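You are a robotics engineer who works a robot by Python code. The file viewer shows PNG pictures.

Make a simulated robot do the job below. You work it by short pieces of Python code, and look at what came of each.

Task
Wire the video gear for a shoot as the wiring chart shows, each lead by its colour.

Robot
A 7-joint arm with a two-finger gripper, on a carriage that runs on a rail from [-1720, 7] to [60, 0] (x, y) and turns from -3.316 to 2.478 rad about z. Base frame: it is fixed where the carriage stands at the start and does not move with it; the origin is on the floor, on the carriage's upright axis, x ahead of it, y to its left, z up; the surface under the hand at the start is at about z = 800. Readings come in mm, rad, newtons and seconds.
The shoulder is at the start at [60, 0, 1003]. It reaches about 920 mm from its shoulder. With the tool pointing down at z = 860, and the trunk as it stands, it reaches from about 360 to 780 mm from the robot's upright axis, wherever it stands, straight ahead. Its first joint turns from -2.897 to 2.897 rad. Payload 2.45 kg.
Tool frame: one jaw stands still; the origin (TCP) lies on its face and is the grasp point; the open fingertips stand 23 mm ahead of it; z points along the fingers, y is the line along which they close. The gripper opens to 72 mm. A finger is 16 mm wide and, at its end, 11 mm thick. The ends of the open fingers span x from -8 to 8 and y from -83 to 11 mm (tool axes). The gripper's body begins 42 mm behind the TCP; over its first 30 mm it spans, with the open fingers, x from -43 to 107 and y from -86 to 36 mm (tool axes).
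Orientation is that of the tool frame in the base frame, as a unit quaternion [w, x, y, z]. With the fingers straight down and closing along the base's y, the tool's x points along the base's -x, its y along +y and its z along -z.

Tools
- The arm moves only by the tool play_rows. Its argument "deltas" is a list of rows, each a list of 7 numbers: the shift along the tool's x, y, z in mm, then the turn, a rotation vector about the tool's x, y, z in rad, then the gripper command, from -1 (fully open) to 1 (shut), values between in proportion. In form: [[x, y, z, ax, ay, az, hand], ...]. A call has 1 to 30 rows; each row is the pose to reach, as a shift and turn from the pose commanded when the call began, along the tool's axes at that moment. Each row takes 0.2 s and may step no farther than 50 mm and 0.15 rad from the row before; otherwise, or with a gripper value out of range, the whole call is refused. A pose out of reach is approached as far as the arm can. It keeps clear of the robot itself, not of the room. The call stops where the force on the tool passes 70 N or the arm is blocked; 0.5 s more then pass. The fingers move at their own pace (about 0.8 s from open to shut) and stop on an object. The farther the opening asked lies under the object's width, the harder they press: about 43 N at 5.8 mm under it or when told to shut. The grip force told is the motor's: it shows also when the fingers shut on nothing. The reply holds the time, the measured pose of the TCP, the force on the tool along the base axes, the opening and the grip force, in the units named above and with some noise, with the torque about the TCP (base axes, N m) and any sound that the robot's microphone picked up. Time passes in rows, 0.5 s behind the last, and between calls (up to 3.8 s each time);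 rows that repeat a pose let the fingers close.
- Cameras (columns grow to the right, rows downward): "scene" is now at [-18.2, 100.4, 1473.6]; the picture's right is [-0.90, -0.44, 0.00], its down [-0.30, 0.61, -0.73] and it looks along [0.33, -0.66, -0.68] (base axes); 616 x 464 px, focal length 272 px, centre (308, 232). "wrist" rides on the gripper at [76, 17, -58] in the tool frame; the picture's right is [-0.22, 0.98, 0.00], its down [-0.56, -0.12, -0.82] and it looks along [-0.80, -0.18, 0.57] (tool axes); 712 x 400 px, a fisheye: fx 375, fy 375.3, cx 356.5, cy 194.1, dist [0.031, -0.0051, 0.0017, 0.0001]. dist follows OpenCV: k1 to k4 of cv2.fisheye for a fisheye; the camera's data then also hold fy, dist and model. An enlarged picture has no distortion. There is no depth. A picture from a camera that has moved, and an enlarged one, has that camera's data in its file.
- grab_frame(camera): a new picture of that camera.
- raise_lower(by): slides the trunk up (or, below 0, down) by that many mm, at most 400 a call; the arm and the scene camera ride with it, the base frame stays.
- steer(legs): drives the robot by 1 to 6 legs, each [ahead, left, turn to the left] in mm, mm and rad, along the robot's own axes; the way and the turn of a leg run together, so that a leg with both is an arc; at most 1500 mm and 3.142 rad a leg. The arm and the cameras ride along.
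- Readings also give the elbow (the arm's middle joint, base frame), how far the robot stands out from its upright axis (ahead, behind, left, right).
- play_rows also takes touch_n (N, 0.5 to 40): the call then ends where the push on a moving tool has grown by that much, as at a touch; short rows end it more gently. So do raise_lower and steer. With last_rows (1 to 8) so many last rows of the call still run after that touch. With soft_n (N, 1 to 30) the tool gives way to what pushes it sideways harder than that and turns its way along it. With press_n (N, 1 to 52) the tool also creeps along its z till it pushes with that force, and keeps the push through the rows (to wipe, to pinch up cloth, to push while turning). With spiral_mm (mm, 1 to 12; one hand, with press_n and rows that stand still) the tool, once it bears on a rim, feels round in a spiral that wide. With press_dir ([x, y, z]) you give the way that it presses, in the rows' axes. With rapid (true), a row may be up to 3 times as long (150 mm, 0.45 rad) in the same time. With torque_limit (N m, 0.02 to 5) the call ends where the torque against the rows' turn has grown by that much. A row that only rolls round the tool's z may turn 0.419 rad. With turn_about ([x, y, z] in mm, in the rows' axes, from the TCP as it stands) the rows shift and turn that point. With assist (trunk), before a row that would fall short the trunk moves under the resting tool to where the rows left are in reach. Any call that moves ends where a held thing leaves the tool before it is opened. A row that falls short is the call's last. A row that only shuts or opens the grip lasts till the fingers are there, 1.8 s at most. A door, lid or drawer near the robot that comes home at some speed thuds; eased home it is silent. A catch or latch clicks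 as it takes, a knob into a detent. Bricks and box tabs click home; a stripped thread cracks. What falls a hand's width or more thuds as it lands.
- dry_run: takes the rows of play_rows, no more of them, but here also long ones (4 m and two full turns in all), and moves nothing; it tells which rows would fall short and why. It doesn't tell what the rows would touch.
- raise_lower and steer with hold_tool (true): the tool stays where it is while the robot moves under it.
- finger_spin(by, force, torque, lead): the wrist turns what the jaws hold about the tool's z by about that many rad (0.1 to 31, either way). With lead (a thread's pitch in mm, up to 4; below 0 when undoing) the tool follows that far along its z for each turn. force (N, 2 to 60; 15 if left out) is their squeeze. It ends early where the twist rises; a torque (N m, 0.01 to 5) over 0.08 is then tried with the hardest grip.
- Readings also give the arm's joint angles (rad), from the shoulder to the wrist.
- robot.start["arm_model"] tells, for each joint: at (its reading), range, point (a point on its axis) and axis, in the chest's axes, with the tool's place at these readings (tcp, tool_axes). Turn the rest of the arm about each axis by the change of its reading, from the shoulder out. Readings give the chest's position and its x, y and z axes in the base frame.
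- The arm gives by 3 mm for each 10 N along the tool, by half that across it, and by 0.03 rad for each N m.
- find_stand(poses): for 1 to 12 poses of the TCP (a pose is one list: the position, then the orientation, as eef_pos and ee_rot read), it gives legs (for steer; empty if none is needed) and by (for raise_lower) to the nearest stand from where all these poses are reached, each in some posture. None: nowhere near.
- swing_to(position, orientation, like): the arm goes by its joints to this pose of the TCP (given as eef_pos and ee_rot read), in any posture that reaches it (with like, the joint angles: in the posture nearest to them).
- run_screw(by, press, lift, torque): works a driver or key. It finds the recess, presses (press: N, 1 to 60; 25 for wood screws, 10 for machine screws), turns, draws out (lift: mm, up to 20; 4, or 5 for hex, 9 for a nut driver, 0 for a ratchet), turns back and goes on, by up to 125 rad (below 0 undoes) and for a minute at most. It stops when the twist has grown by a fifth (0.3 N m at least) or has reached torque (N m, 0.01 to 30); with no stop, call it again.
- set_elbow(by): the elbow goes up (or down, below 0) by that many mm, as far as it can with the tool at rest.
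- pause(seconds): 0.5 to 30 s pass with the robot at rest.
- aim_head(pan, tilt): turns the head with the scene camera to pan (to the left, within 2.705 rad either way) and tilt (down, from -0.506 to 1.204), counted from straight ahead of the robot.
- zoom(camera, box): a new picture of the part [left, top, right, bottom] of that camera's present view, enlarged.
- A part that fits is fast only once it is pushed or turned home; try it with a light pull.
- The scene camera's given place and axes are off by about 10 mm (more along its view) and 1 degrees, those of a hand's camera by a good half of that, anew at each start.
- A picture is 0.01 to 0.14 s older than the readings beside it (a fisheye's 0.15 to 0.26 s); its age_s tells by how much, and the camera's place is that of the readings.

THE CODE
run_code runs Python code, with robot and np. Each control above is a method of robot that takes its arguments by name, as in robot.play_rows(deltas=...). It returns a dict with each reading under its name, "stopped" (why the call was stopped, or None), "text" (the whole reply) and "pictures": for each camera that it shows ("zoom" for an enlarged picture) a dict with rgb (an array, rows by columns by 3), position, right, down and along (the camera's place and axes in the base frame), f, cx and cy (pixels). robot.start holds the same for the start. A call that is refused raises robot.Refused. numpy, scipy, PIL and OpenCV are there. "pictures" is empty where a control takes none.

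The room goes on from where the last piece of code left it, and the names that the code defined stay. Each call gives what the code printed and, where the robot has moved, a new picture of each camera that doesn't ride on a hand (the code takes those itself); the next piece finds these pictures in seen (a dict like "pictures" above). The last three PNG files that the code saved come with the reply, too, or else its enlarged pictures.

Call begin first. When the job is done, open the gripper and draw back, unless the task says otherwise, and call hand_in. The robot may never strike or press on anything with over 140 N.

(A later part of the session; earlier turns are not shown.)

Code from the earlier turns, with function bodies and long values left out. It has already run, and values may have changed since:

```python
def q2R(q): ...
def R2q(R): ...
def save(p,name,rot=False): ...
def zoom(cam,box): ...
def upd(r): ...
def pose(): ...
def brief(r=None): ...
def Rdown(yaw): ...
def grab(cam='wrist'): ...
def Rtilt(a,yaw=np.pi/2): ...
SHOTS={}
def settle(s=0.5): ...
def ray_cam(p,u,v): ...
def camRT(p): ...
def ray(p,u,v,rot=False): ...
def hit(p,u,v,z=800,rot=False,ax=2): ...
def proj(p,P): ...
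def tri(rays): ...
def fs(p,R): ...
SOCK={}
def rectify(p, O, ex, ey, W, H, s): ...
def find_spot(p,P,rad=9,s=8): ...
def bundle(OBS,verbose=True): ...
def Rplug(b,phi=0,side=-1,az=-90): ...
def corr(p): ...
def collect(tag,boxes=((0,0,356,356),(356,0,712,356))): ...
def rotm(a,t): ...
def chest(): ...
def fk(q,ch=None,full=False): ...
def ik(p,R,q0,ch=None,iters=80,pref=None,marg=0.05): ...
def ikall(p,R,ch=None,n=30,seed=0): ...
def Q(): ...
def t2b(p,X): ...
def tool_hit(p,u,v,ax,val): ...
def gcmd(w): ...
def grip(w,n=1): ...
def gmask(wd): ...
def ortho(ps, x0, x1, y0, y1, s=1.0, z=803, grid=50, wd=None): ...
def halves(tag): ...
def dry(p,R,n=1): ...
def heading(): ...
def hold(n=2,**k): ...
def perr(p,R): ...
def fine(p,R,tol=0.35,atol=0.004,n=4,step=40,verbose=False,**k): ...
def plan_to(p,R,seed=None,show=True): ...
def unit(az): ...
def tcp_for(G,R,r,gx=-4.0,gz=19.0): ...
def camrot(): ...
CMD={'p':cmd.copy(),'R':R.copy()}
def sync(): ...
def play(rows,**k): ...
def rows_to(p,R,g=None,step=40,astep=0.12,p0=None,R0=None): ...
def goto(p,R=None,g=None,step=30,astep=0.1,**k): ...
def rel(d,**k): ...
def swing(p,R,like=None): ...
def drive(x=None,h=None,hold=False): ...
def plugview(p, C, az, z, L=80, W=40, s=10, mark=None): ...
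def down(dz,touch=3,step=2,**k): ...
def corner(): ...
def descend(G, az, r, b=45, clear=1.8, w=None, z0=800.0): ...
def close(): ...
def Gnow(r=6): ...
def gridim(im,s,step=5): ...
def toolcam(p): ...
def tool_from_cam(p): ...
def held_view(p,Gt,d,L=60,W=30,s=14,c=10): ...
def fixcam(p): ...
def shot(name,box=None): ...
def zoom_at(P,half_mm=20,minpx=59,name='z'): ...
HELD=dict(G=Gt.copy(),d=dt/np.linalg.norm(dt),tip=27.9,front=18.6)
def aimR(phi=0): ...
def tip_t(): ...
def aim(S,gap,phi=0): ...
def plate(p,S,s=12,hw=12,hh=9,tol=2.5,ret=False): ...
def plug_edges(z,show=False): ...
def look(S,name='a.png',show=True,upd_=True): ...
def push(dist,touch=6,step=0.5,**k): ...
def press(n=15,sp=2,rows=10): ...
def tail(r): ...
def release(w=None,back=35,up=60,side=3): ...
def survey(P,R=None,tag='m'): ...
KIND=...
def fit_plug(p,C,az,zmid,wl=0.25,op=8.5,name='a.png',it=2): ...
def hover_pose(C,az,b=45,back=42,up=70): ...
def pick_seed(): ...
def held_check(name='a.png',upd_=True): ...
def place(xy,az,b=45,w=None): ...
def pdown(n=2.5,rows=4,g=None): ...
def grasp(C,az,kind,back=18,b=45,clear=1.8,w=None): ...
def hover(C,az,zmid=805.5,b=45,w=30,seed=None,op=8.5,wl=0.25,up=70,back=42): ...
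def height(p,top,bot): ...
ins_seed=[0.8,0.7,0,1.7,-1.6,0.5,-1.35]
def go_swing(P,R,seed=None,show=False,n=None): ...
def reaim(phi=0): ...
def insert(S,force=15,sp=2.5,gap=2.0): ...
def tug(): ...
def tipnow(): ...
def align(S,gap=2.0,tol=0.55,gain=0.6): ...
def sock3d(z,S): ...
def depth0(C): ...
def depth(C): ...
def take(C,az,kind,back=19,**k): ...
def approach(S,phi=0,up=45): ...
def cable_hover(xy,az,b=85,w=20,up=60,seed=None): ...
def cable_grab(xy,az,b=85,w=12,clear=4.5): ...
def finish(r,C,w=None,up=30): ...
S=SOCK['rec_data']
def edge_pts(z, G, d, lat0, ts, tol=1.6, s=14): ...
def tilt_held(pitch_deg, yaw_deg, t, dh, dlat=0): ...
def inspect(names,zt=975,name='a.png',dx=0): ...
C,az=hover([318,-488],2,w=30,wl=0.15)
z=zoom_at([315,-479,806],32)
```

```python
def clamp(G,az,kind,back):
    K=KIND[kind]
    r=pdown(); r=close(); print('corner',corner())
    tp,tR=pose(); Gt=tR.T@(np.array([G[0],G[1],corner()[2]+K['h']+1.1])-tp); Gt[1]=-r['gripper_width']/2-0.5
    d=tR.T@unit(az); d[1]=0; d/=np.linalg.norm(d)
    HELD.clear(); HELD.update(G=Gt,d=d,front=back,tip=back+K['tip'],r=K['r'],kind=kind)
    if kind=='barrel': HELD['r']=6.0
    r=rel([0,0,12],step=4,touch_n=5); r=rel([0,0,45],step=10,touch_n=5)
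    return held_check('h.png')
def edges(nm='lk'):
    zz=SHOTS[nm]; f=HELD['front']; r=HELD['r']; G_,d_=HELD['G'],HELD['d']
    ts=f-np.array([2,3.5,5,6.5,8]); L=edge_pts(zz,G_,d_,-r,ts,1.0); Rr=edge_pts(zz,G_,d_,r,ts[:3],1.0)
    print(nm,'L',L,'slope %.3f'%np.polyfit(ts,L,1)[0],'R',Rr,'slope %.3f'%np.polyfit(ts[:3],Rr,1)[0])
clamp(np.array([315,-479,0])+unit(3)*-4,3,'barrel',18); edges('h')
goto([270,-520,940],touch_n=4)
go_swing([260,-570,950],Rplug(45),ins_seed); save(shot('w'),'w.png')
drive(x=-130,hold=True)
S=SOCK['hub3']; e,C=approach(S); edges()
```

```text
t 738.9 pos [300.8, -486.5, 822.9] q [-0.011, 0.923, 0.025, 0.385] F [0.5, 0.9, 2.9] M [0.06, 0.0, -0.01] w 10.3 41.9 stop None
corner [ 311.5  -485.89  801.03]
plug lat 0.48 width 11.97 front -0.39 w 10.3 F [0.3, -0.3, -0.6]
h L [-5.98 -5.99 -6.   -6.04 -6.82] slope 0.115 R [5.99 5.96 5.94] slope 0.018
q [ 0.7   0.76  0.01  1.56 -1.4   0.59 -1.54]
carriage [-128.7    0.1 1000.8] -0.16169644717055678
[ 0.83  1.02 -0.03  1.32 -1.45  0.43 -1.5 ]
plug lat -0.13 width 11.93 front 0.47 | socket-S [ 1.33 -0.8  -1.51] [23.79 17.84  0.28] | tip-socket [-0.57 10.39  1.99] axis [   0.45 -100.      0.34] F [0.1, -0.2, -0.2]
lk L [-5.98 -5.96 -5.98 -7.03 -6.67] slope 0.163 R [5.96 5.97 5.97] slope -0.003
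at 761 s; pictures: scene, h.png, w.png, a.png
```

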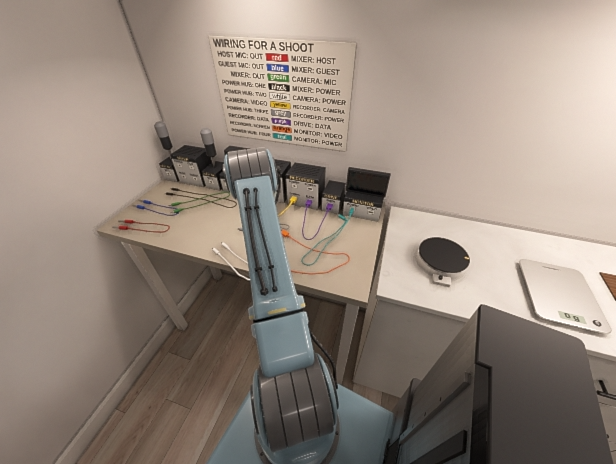

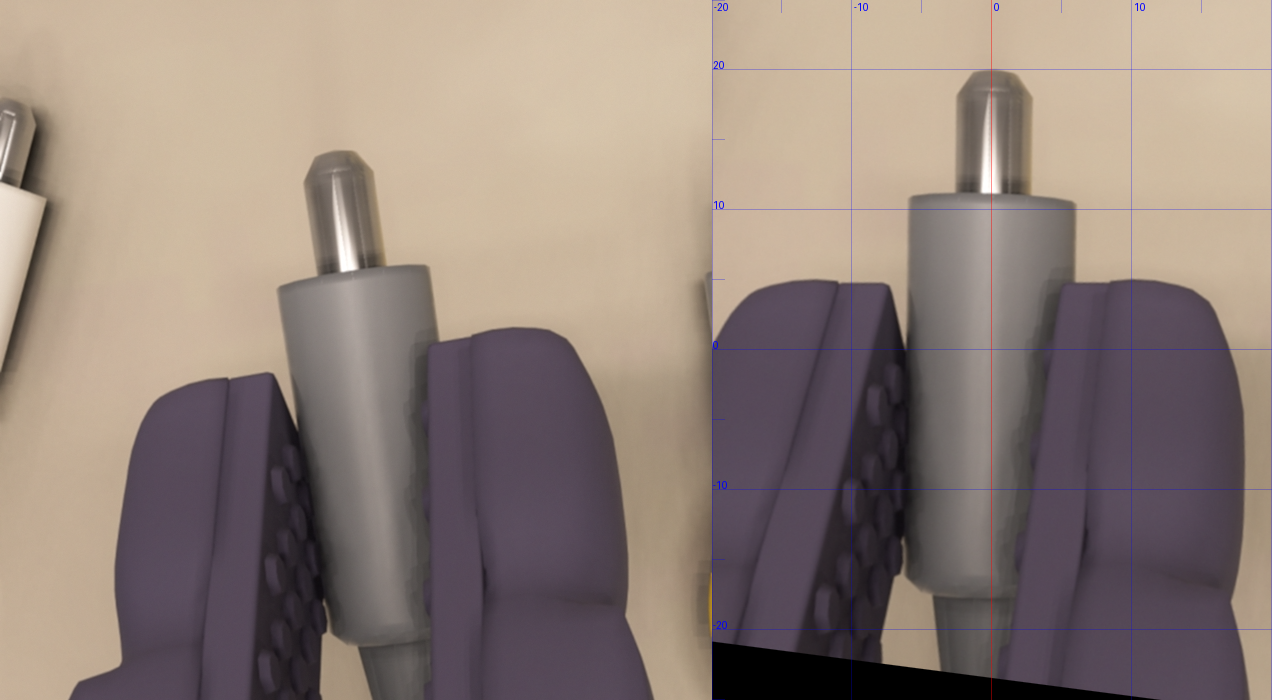

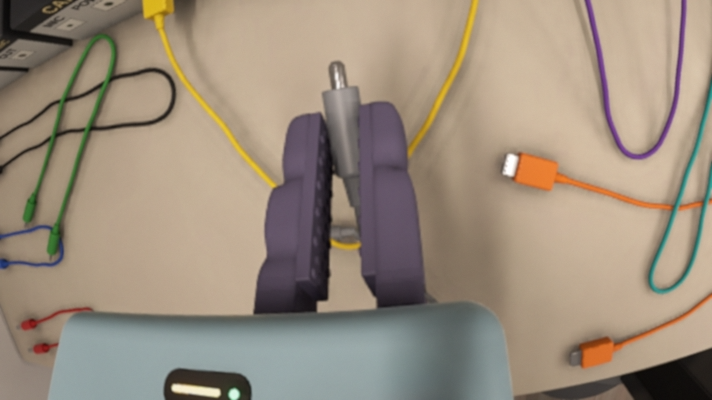

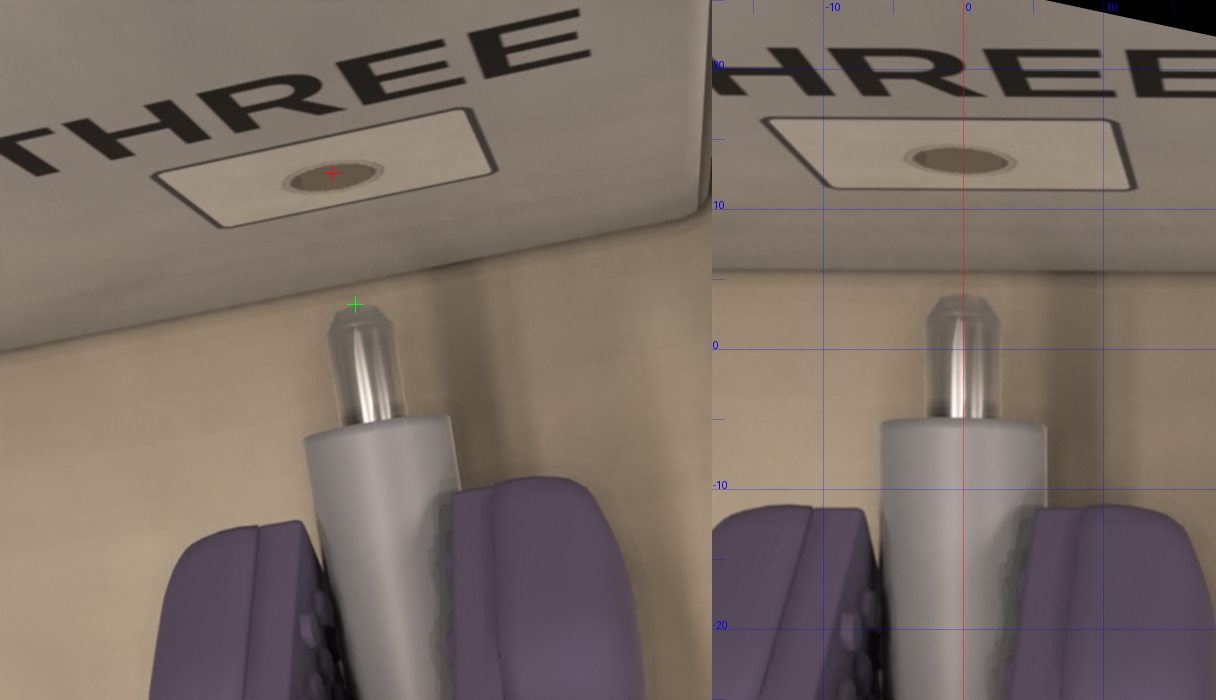

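```python
r,C=insert(S)
if finish(r,C):
    M=survey([290,-560,1040]); M+=survey([180,-470,1020]); M+=survey([330,-450,1020]); 
    save(ortho(M,-100,500,-760,-320,2),'c.png')
```

```text
plug lat -0.00 width 11.94 front 0.40 | socket-S [ 1.36 -0.87 -1.47] [23.79 17.84  0.28] | tip-socket [-0.61 10.45  1.94] axis [   0.45 -100.      0.34] F [0.5, 0.3, -0.6]
plug lat 0.03 width 11.91 front -0.12 | socket-S [ 0.55 -0.27 -0.66] [23.79 17.96  0.27] | tip-socket [-0.05  8.99  0.67] axis [   0.45 -100.01    0.17] F [-0.5, 0.2, 0.0]
   e [-1.13  7.12  0.6 ]
   e [ 0.15  4.65 -0.15]
   e [-0.89  1.63 -0.77]
   e [-0.38  2.27  0.8 ]
   e [ 1.1   1.8  -0.65]
   e [-0.37  2.2   0.27]
before [-0.37  2.2   0.27]
touched [ 0.99 -1.05  1.49] ['ft_force: [-2.1, 0.1, 1.6]', 'moment: [-0.06, 0.06, -0.09]', 'gripper_width: 10.3', 'gripper_force: 43.5', "stopped in row 8: the force on the tool changed by as much as was asked; the commanded pose now lies on the row's line, as far along as the tool got"]
['ft_force: [-0.3, 2.9, 1.9]', 'mean force: [-1.94, 8.14, 1.92]', 'moment: [0.0, -0.02, -0.03]', 'gripper_width: 10.3', 'gripper_force: 43.2', 'the tool went since the first touch: [-0.7, -7.6, 1.6]', 'heard: snap', 'stopped in row 10: it sank and bears again, or is held from two sides; the commanded pose is now the measured one']
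depth [-0.12 -7.85  1.01]
pull -3.1 N, gave 0.10 mm
seated True
t 781.8 pos [259.4, -674.3, 917.9] q [0.257, 0.664, -0.652, 0.259] F [-0.5, 0.7, 0.5] M [0.01, 0.01, 0.05] w 21.3 0.1 stop None
at 789 s; pictures: scene, a.png, c.png
```

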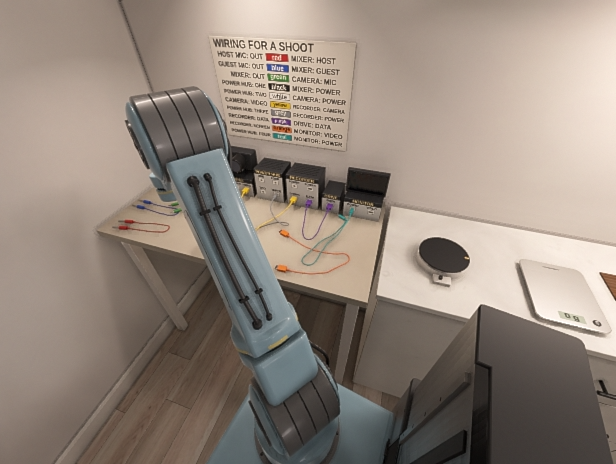

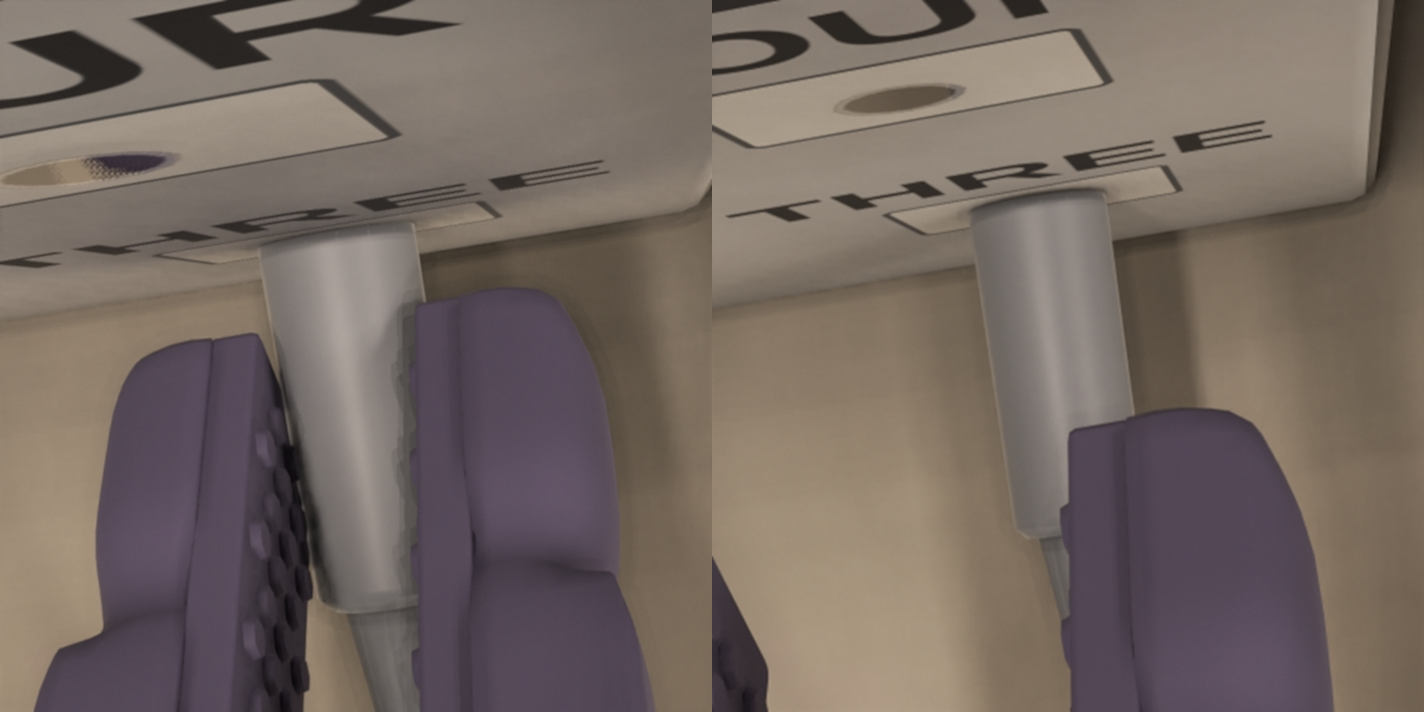

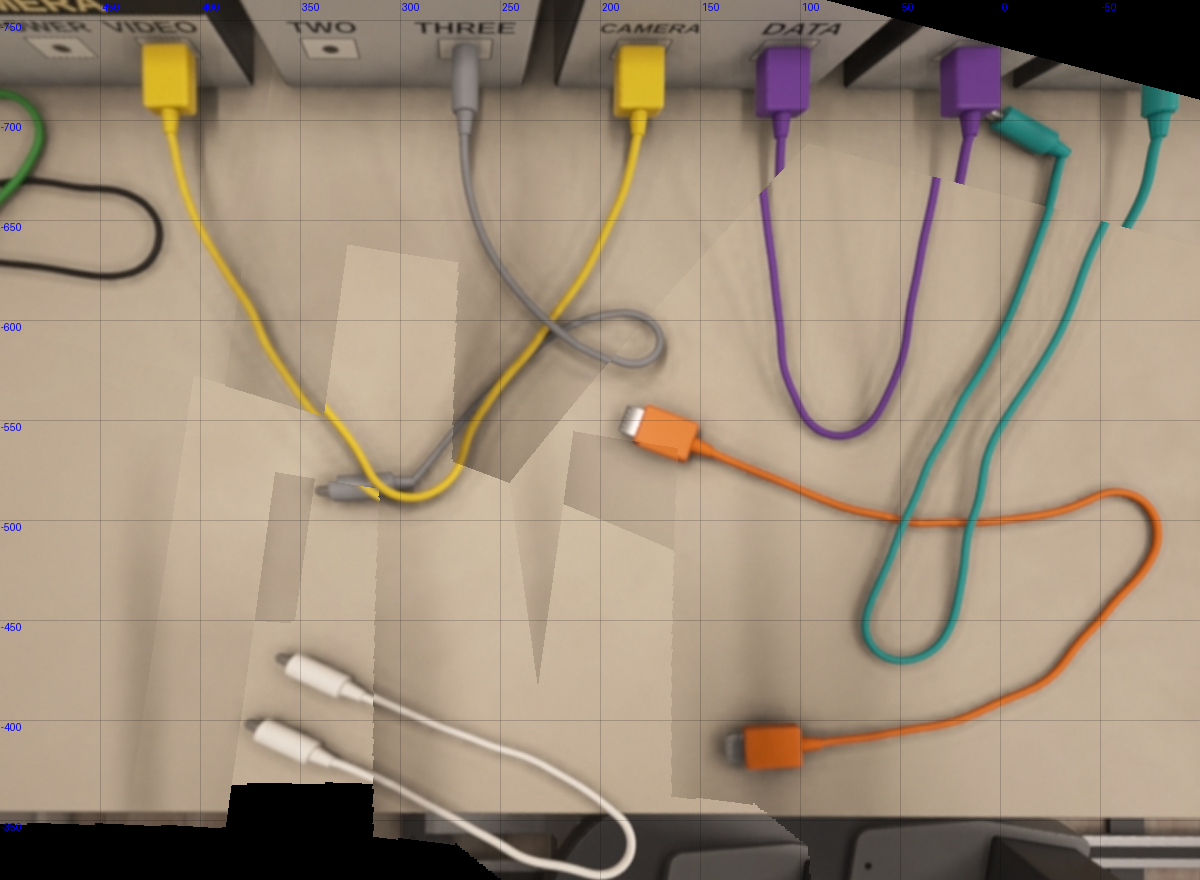

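```python
P,R=hover_pose([322,-515],3); grip(30); go_swing(P+[0,0,50],R,pick_seed()); goto(P,R); settle()
z=zoom_at([325,-518,806],45); save(np.hstack([z['rgb'][:700],plugview(z,[322,-515],3,805.7,L=70,W=60)]),'a.png')
q=plan_to([338,-520,880],Rplug(85,0,-1,3))
```

```text
q [ 1.03  0.75  0.01  1.6  -1.78 -0.99 -1.77]
q0 [ 1.04  0.84  0.02  1.61 -1.73 -0.93 -1.9 ] q [ 0.54  0.99 -0.43  1.2  -2.31 -1.18 -0.95] 0.0 0.0
    [ 270.52 -523.98  890.98] [ 0.71  0.04 -0.71] [0.71 0.04 0.71]
    [ 282.14 -522.53  882.48] [ 0.63  0.08 -0.77] [0.77 0.04 0.64]
    [ 292.96 -521.17  875.71] [ 0.55  0.11 -0.83] [0.83 0.04 0.55]
    [ 303.35 -520.23  871.38] [ 0.44  0.12 -0.89] [0.89 0.05 0.45]
    [ 313.86 -519.82  870.2 ] [ 0.33  0.11 -0.94] [0.94 0.06 0.34]
    [ 325.15 -519.87  872.87] [ 0.21  0.07 -0.98] [0.98 0.06 0.21]
    [ 338. -520.  880.] [ 0.09  0.   -1.  ] [0.99 0.05 0.09]
at 796 s; pictures: scene, a.png
```

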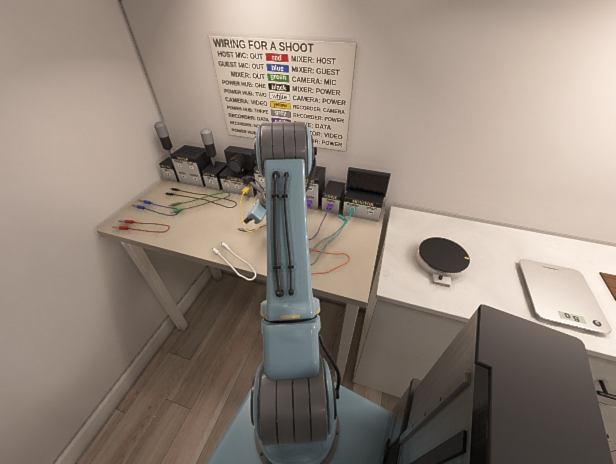

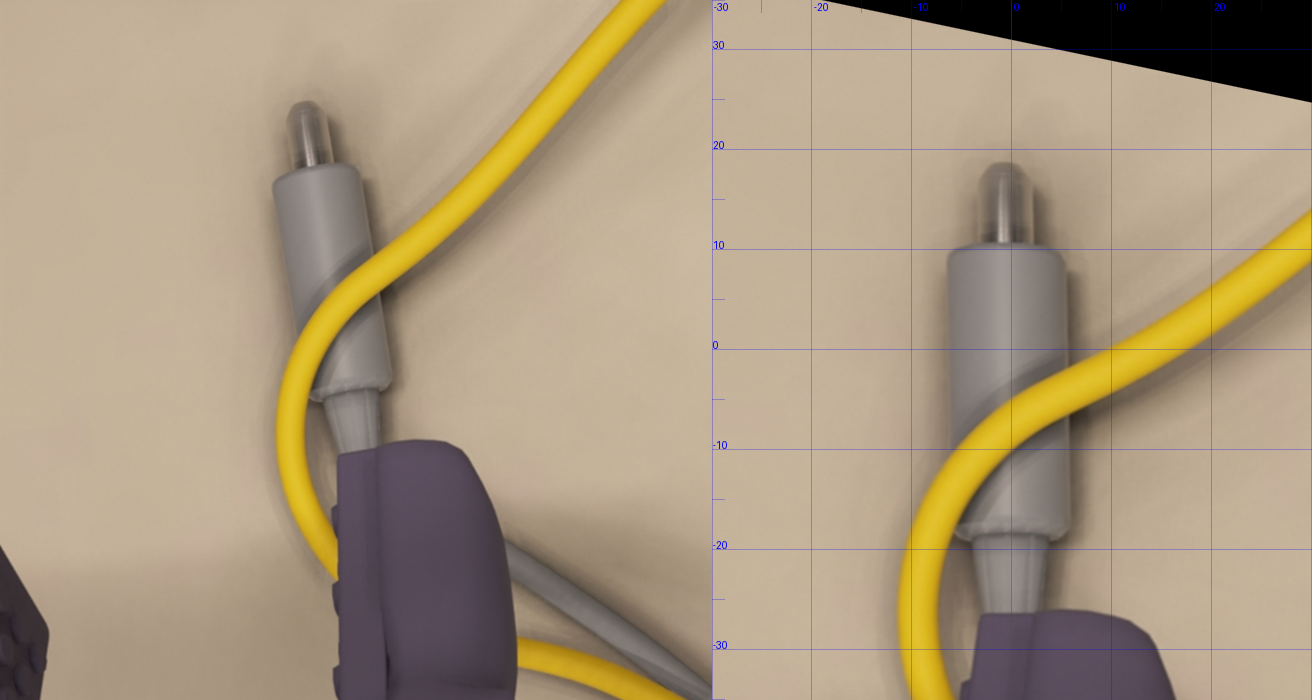

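```python
Gx=np.array([322,-515,0])+unit(3)*12.5+unit(93)*0.4
R=Rplug(88,0,-1,4); goto([300,-520,910]); goto([335,-520,890],R); print(Q())
cable_grab(Gx,4,b=88,w=19,clear=7.6)
p0=CMD['p'].copy()
r=goto(p0+[0,0,2.5]); r=goto(p0+[22,14,2.5],step=4,touch_n=4); r=goto(p0+[26,45,2.5],step=4,touch_n=4)
r=down(5,3,1); grip(20); goto(CMD['p']+CMD['R'][:,1]*2); rel([0,0,25],step=5); rel([0,0,50])
P,R=hover_pose([343,-469],4); goto(P+[0,0,20],R); goto(P,R,g=gcmd(30)); settle()
z=zoom_at([343,-469,806],45); C,az=fit_plug(z,[343,-469],4,805.7,wl=0.15); save(shot('w'),'w.png')
```

```text
[ 0.52  0.99 -0.46  1.18 -2.32 -1.25 -0.91]
touch [ 327.71 -521.4   800.44]
[ 327.71 -521.55  800.44]
t 806.8 pos [335.0, -520.5, 823.7] q [0.0, 0.999, 0.036, 0.017] F [0.1, 0.9, 1.8] M [0.03, 0.05, -0.02] w 10.1 36.8 stop None
plug centre [ 341.39 -471.12  805.7 ] az 3.1 width 13.5 length 35.6
at 819 s; pictures: scene, a.png, w.png
```

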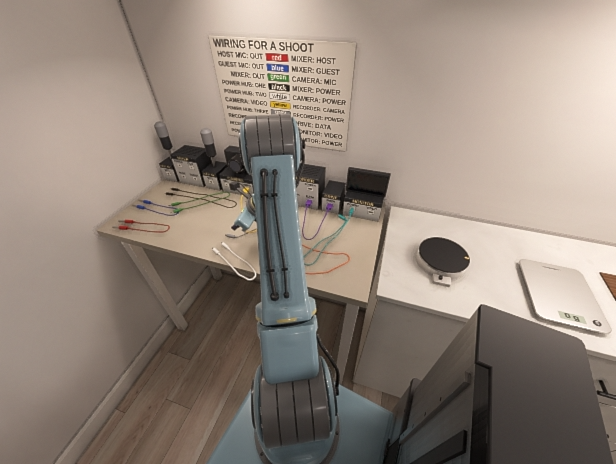

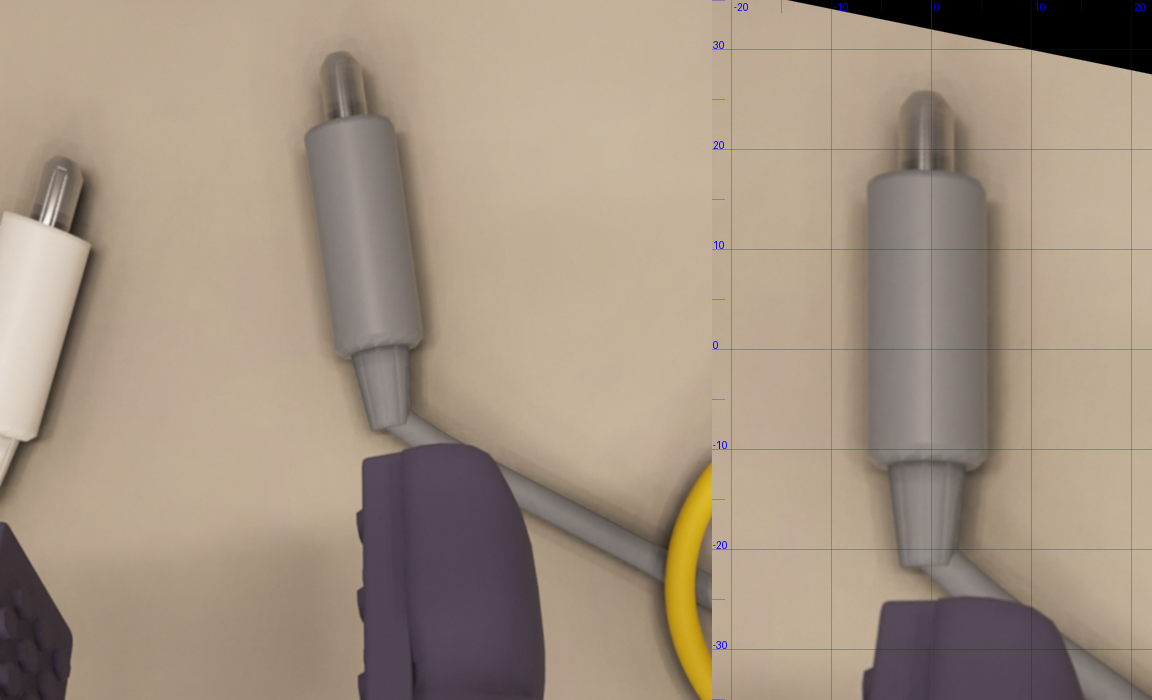

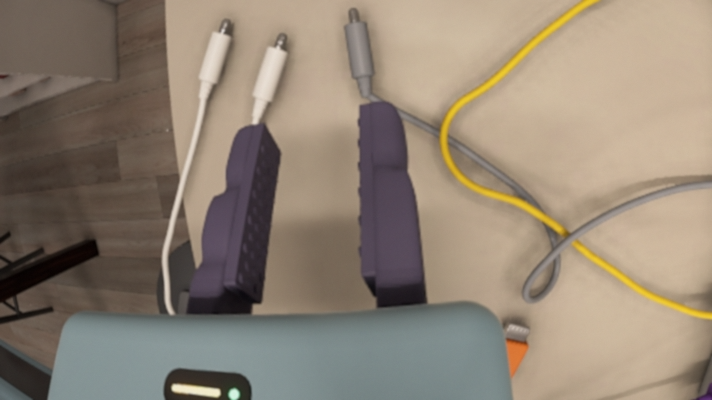

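```python
C=C+unit(az)*3+unit(az+90)*0.5
ok=grasp(C,az,'barrel',back=18.5); assert ok; HELD['r']=6.0
rel([0,0,12],step=4); held_check('h.png')
goto([260,-455,836],step=8,touch_n=4); goto([200,-470,840],step=8,touch_n=4); save(shot('w'),'b.png')
goto([190,-510,940],touch_n=4,step=15)
drive(x=-200,hold=True)
go_swing([180,-570,960],Rplug(45),ins_seed); save(shot('w'),'w.png')
S=SOCK['rec_pow']; e,C=approach(S,up=20); edges()
```

```text
err at 15 up [-1.54 -1.15  0.98]
stopped in row 15: the force on the tool changed by as much as was asked; the commanded pose now lies on the row's line, as far along as the tool got corner [ 339.26 -479.84  800.27] aim [ 340.43 -478.38  800.  ] F [0.0, -0.2, 0.2]
pressed [ 339.16 -479.74  800.27] [-1.2, 0.7, 2.3] [0.06, 0.28, 2.18]
t 828.0 pos [328.8, -479.9, 822.2] q [-0.011, 0.923, 0.026, 0.383] F [-1.0, 1.0, 2.6] M [0.0, -0.01, -0.02] w 10.3 42.7 stop None
corner [ 339.42 -479.29  800.29]
held [-2.28 -5.65 18.83] [0.71 0.   0.71]
plug lat 0.67 width 13.02 front -0.05 w 10.2 F [0.2, 0.2, -0.1]
carriage [-200.7    1.2 1001.1] -0.16171254731062662
q [ 0.76  0.68 -0.02  1.69 -1.47  0.51 -1.46]
[ 0.89  0.92  0.05  1.34 -1.34  0.51 -1.71]
plug lat -0.52 width 11.86 front 0.30 | socket-S [ 1.02 -0.17 -1.75] [23.79 17.97  0.31] | tip-socket [-0.61 11.46  1.78] axis [   0.01 -100.     -0.38] F [0.2, -0.3, 0.1]
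lk L [-5.94 -5.93 -5.92 -5.91 -5.89] slope -0.008 R [5.92 5.93 5.94] slope -0.009
at 853 s; pictures: scene, b.png, w.png, a.png
```

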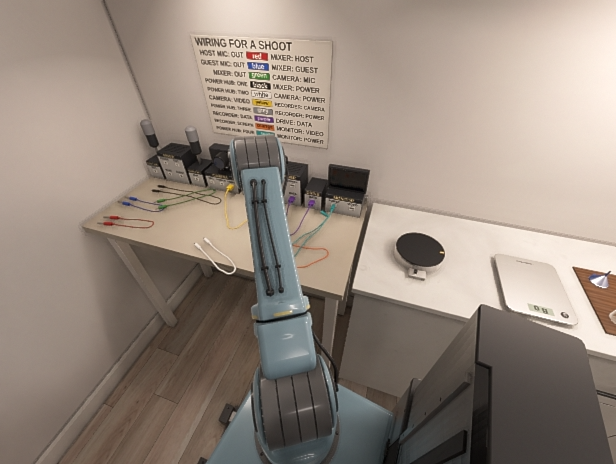

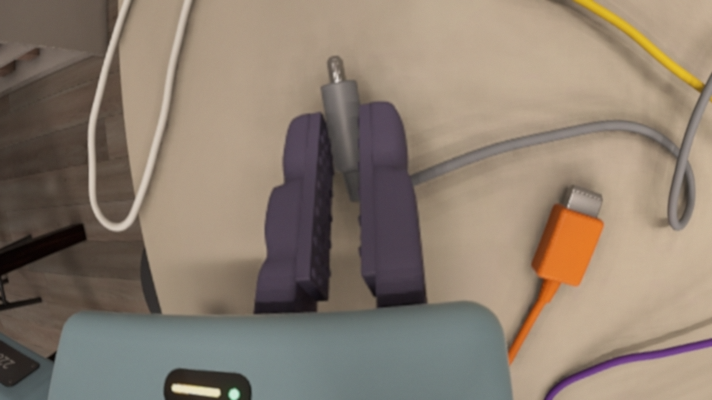

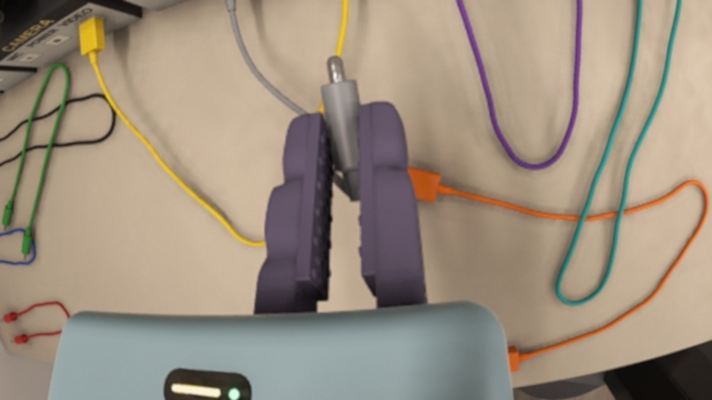

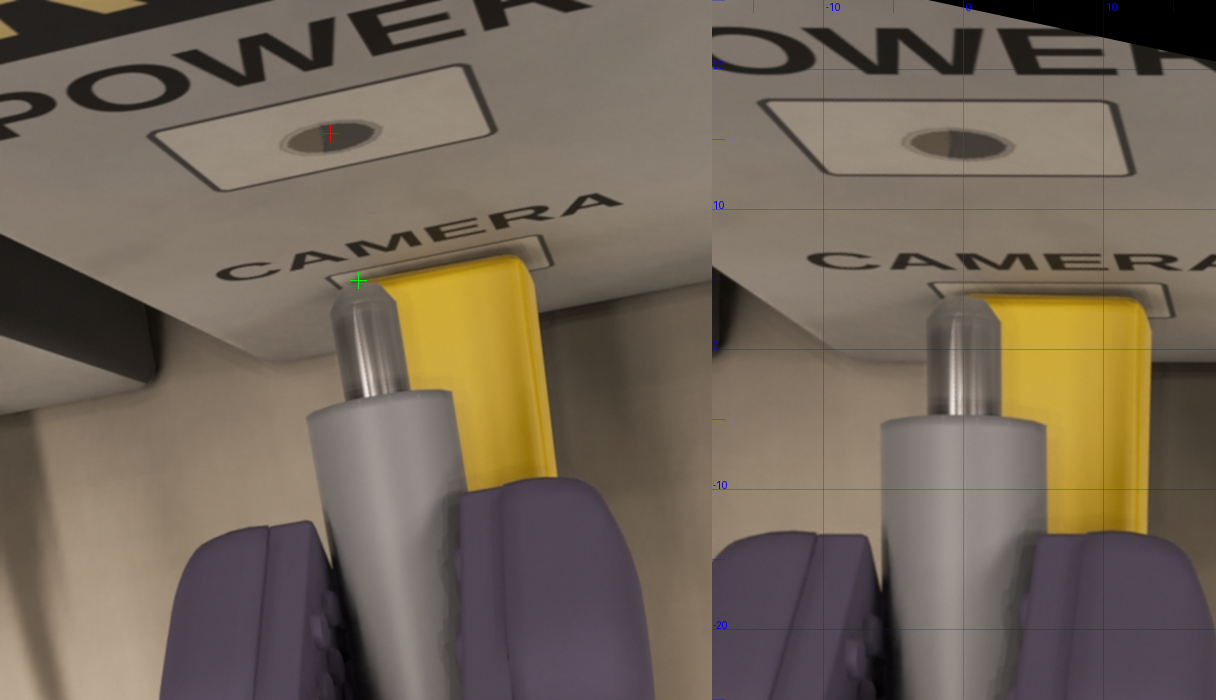

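```python
ZB=0.8
_s4=sock3d
def sock3d(z,S):
    C,o=_s4(z,S); return C+np.array([0,0,ZB]),o
def depth_by_width(wd,ref=11.95):
    dh=-(ref/wd-1)*118; tilt_held(0,0,0,dh); print('height corrected by %.2f'%dh)
depth_by_width(11.86)
r,C=insert(S)
if finish(r,C):
    M=survey([200,-560,1060]); M+=survey([60,-500,1040]); 
    save(ortho(M,-200,400,-760,-320,2),'c.png')
```

```text
height corrected by -0.90
plug lat -0.16 width 11.95 front 0.53 | socket-S [ 1.02 -0.2  -1.  ] [23.79 17.97  0.31] | tip-socket [-0.41 11.35  0.14] axis [   0.01 -100.     -0.38] F [0.1, 0.1, -0.9]
plug lat 0.01 width 11.93 front 0.41 | socket-S [ 1.19  0.39 -0.68] [23.79 17.99  0.28] | tip-socket [-0.37  8.3   0.29] axis [   0.04 -100.     -0.37] F [-0.7, -0.5, -0.4]
   e [-0.26  7.    0.45]
   e [ 0.58  3.93 -0.48]
   e [-0.68  2.19 -0.1 ]
   e [-0.66  2.2  -0.13]
   e [ 0.1   0.7  -0.56]
   e [1.54 1.57 0.35]
   e [-0.35  2.46 -0.59]
before [-0.35  2.46 -0.59]
touched [-1.11 -2.06  0.67] ['ft_force: [0.9, 0.4, -0.4]', 'moment: [-0.01, -0.01, 0.04]', 'gripper_width: 10.6', 'gripper_force: 42.3', "stopped in row 13: the force on the tool changed by as much as was asked; the commanded pose now lies on the row's line, as far along as the tool got"]
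['ft_force: [-1.3, 4.3, 1.9]', 'mean force: [-0.48, 8.44, 1.29]', 'moment: [0.06, 0.0, 0.0]', 'gripper_width: 10.6', 'gripper_force: 42.5', 'the tool went since the first touch: [0.3, -6.7, 1.0]', 'heard: snap', 'stopped in row 10: it sank and bears again, or is held from two sides; the commanded pose is now the measured one']
depth [-1.95 -9.25  1.19]
pull -2.5 N, gave 0.00 mm
seated True
t 874.6 pos [180.3, -673.3, 973.9] q [0.264, 0.658, -0.655, 0.259] F [-0.3, 0.1, 0.8] M [-0.01, -0.02, -0.02] w 21.1 0.1 stop None
at 880 s; pictures: scene, a.png, c.png
```

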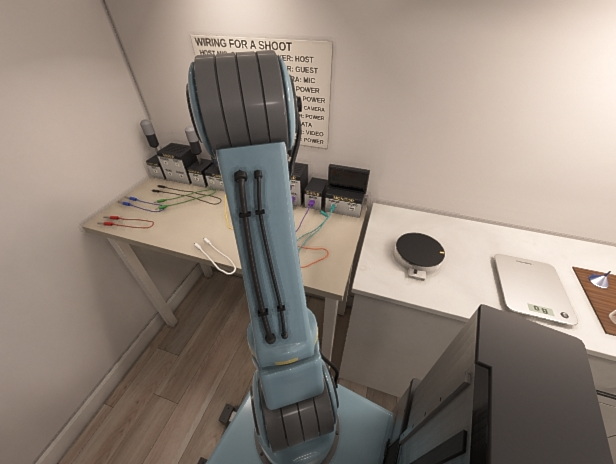

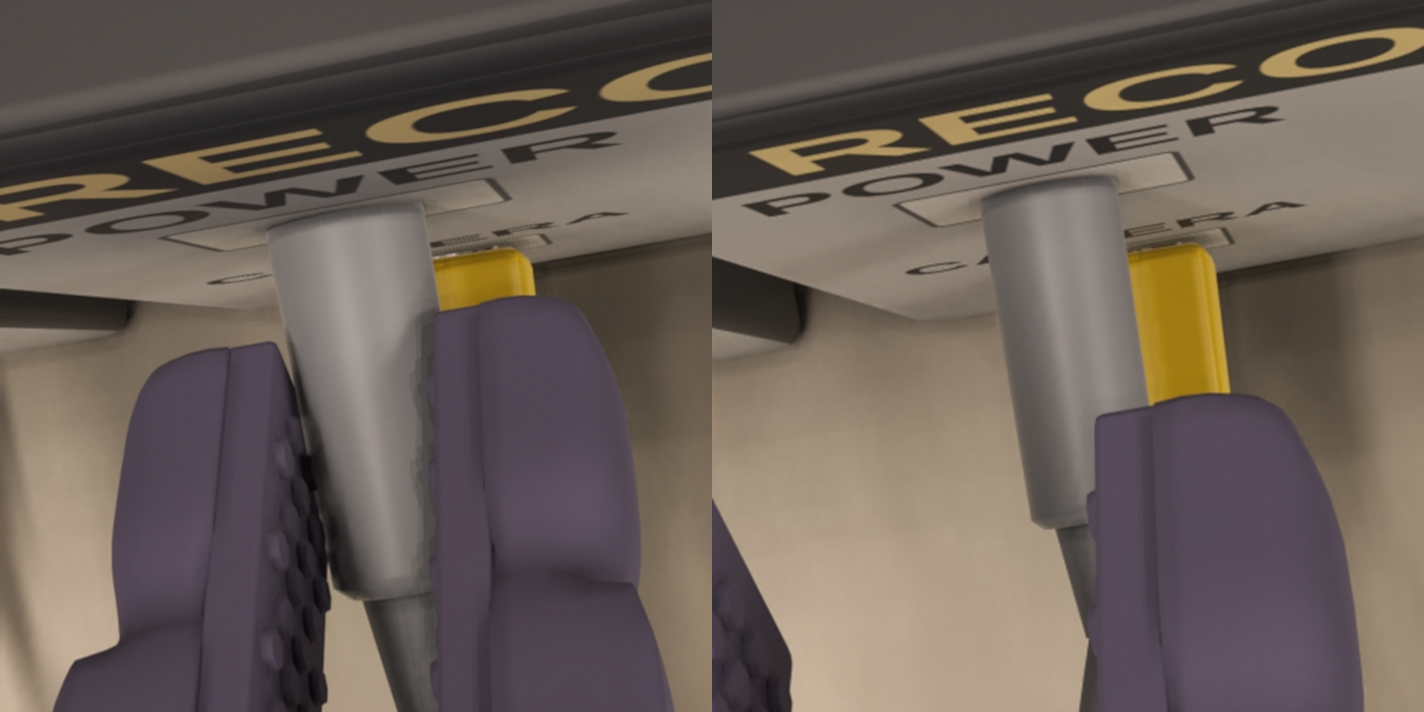

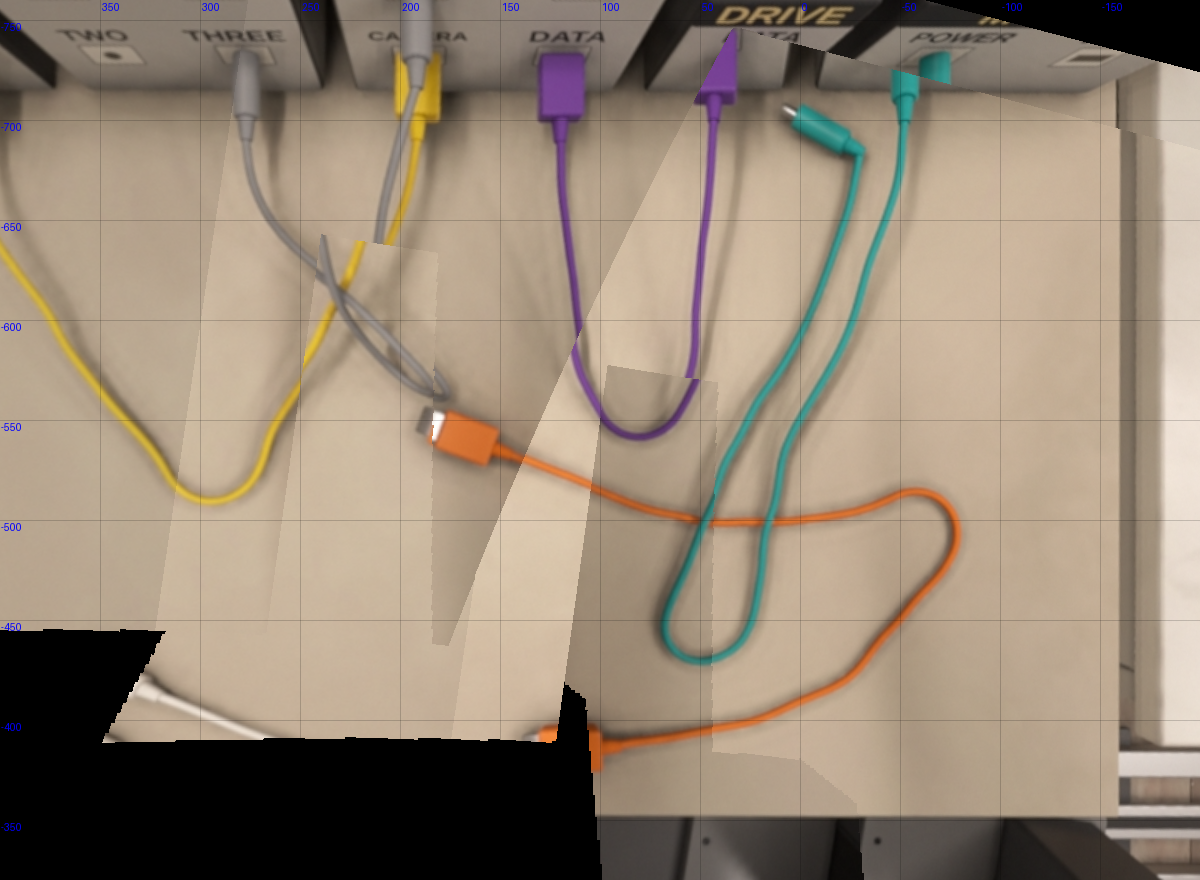

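```python
goto([120,-500,1020]); drive(x=-330)
C,az=hover([168,-542],-17,op=11,w=45); save(shot('w'),'w.png')
```

```text
carriage [-328.2    2.2 1000.5] -0.16271559219151738
q [ 0.9   0.73 -0.01  1.64 -1.66 -0.63 -1.72]
plug centre [ 166.52 -541.35  805.5 ] az -20.9 width 21.0 length 29.7
at 888 s; pictures: scene, a.png, w.png
```

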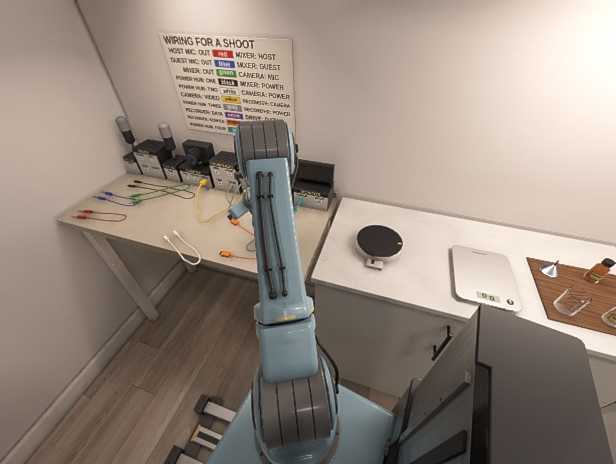

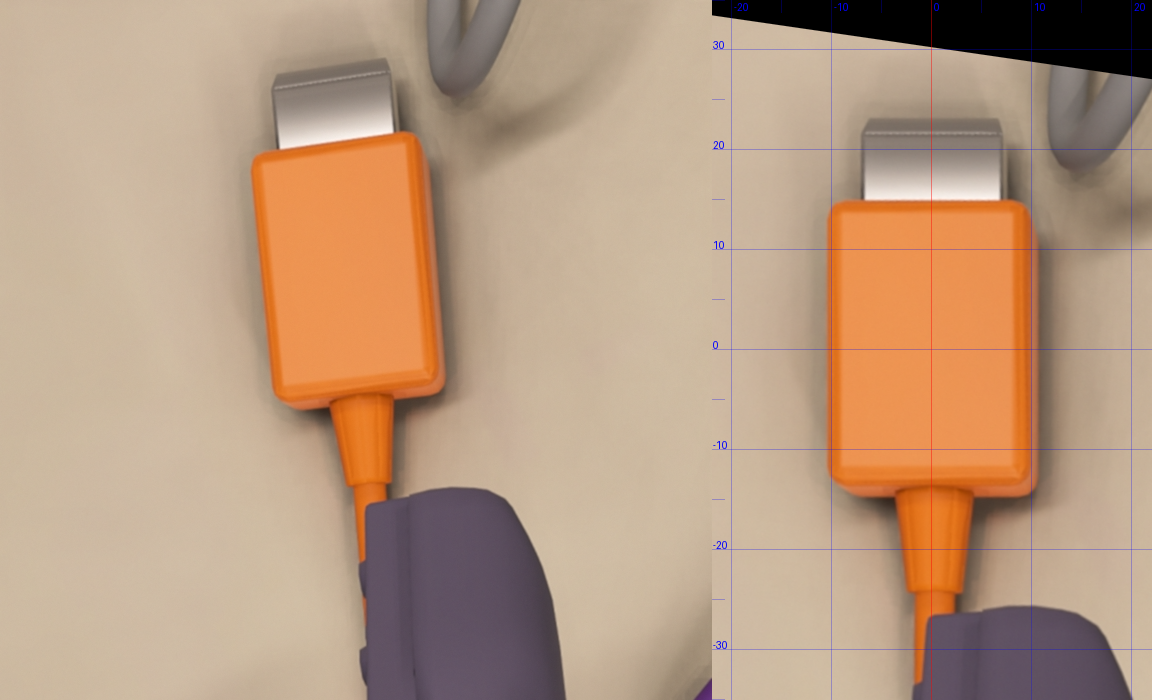

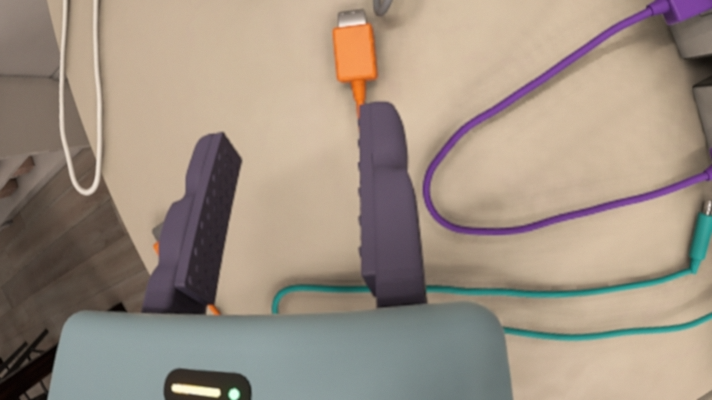

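```python
take(C,az,'hdmi')
goto([130,-430,880],touch_n=3,step=12); goto([110,-370,930],Rplug(45,0,-1,0),touch_n=3,step=12); settle()
save(shot('w'),'w.png'); save(zoom('scene',[190,180,350,300]),'b.png')
```

```text
err at 15 up [ 0.16 -0.67  0.58]
stopped in row 14: the force on the tool changed by as much as was asked; the commanded pose now lies on the row's line, as far along as the tool got corner [ 156.46 -550.05  799.55] aim [ 157.75 -550.31  800.  ] F [0.5, 0.6, 0.3]
pressed [ 157.99 -550.56  799.87] [-0.7, 0.5, 1.9] [-0.62, 0.63, 2.41]
t 897.0 pos [148.1, -546.7, 821.8] q [0.069, 0.909, -0.167, 0.377] F [-0.2, 0.3, 2.2] M [-0.05, 0.0, -0.04] w 18.6 43.2 stop None
corner [ 158.04 -550.46  799.89]
held [-3.62 -9.8  18.2 ] [0.71 0.   0.71]
plug lat 0.58 width 21.00 front -0.77 w 18.5 F [-0.5, -0.4, 0.0]
at 910 s; pictures: scene, h.png, w.png, b.png
```

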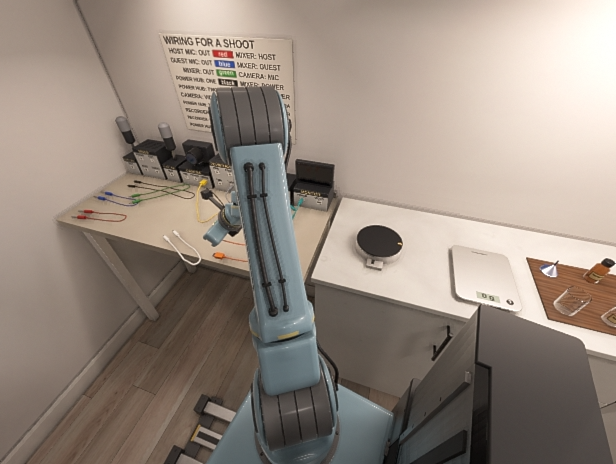

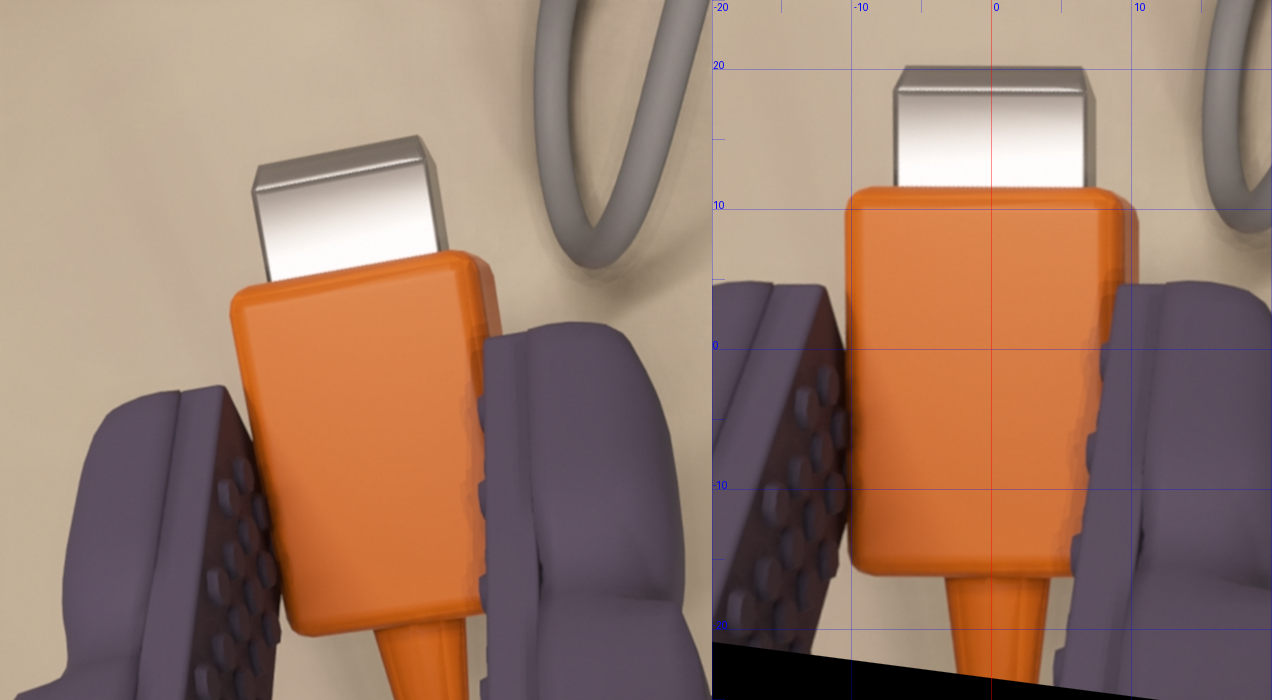

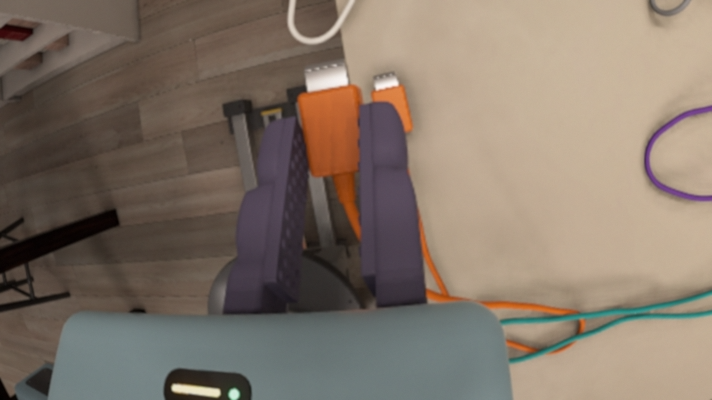

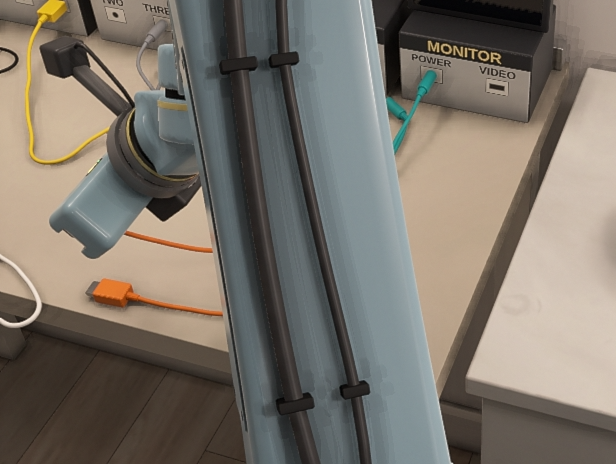

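```python
goto([175,-415,900],touch_n=3,step=10); settle(); held_check('h.png',upd_=False)
tilt_held(0,0,0,-3.6)
place([195,-425],0,w=28)
goto([150,-450,1000]); go_swing([120,-480,1020],Rplug(38),ins_seed); grip(72); settle(); M=halves('m'); M+=survey([0,-450,1020]); M+=survey([0,-580,1040])
save(ortho(M,-200,400,-760,-320,2),'c.png')
```

```text
plug lat -0.00 width 21.01 front 0.43 w 18.5 F [-0.7, -1.3, -0.7]
stopped in row 11: the force on the tool changed by as much as was asked; the commanded pose now lies on the row's line, as far along as the tool got [ 197.92 -433.71  803.08]
t 923.9 pos [175.3, -436.7, 897.8] q [-0.001, 0.924, 0.002, 0.383] F [0.3, 0.8, 0.2] M [0.01, 0.02, 0.02] w 27.6 0.1 stop None
q [ 0.51  0.56 -0.04  1.76 -1.58  0.74 -1.35]
at 935 s; pictures: scene, h.png, c.png
```

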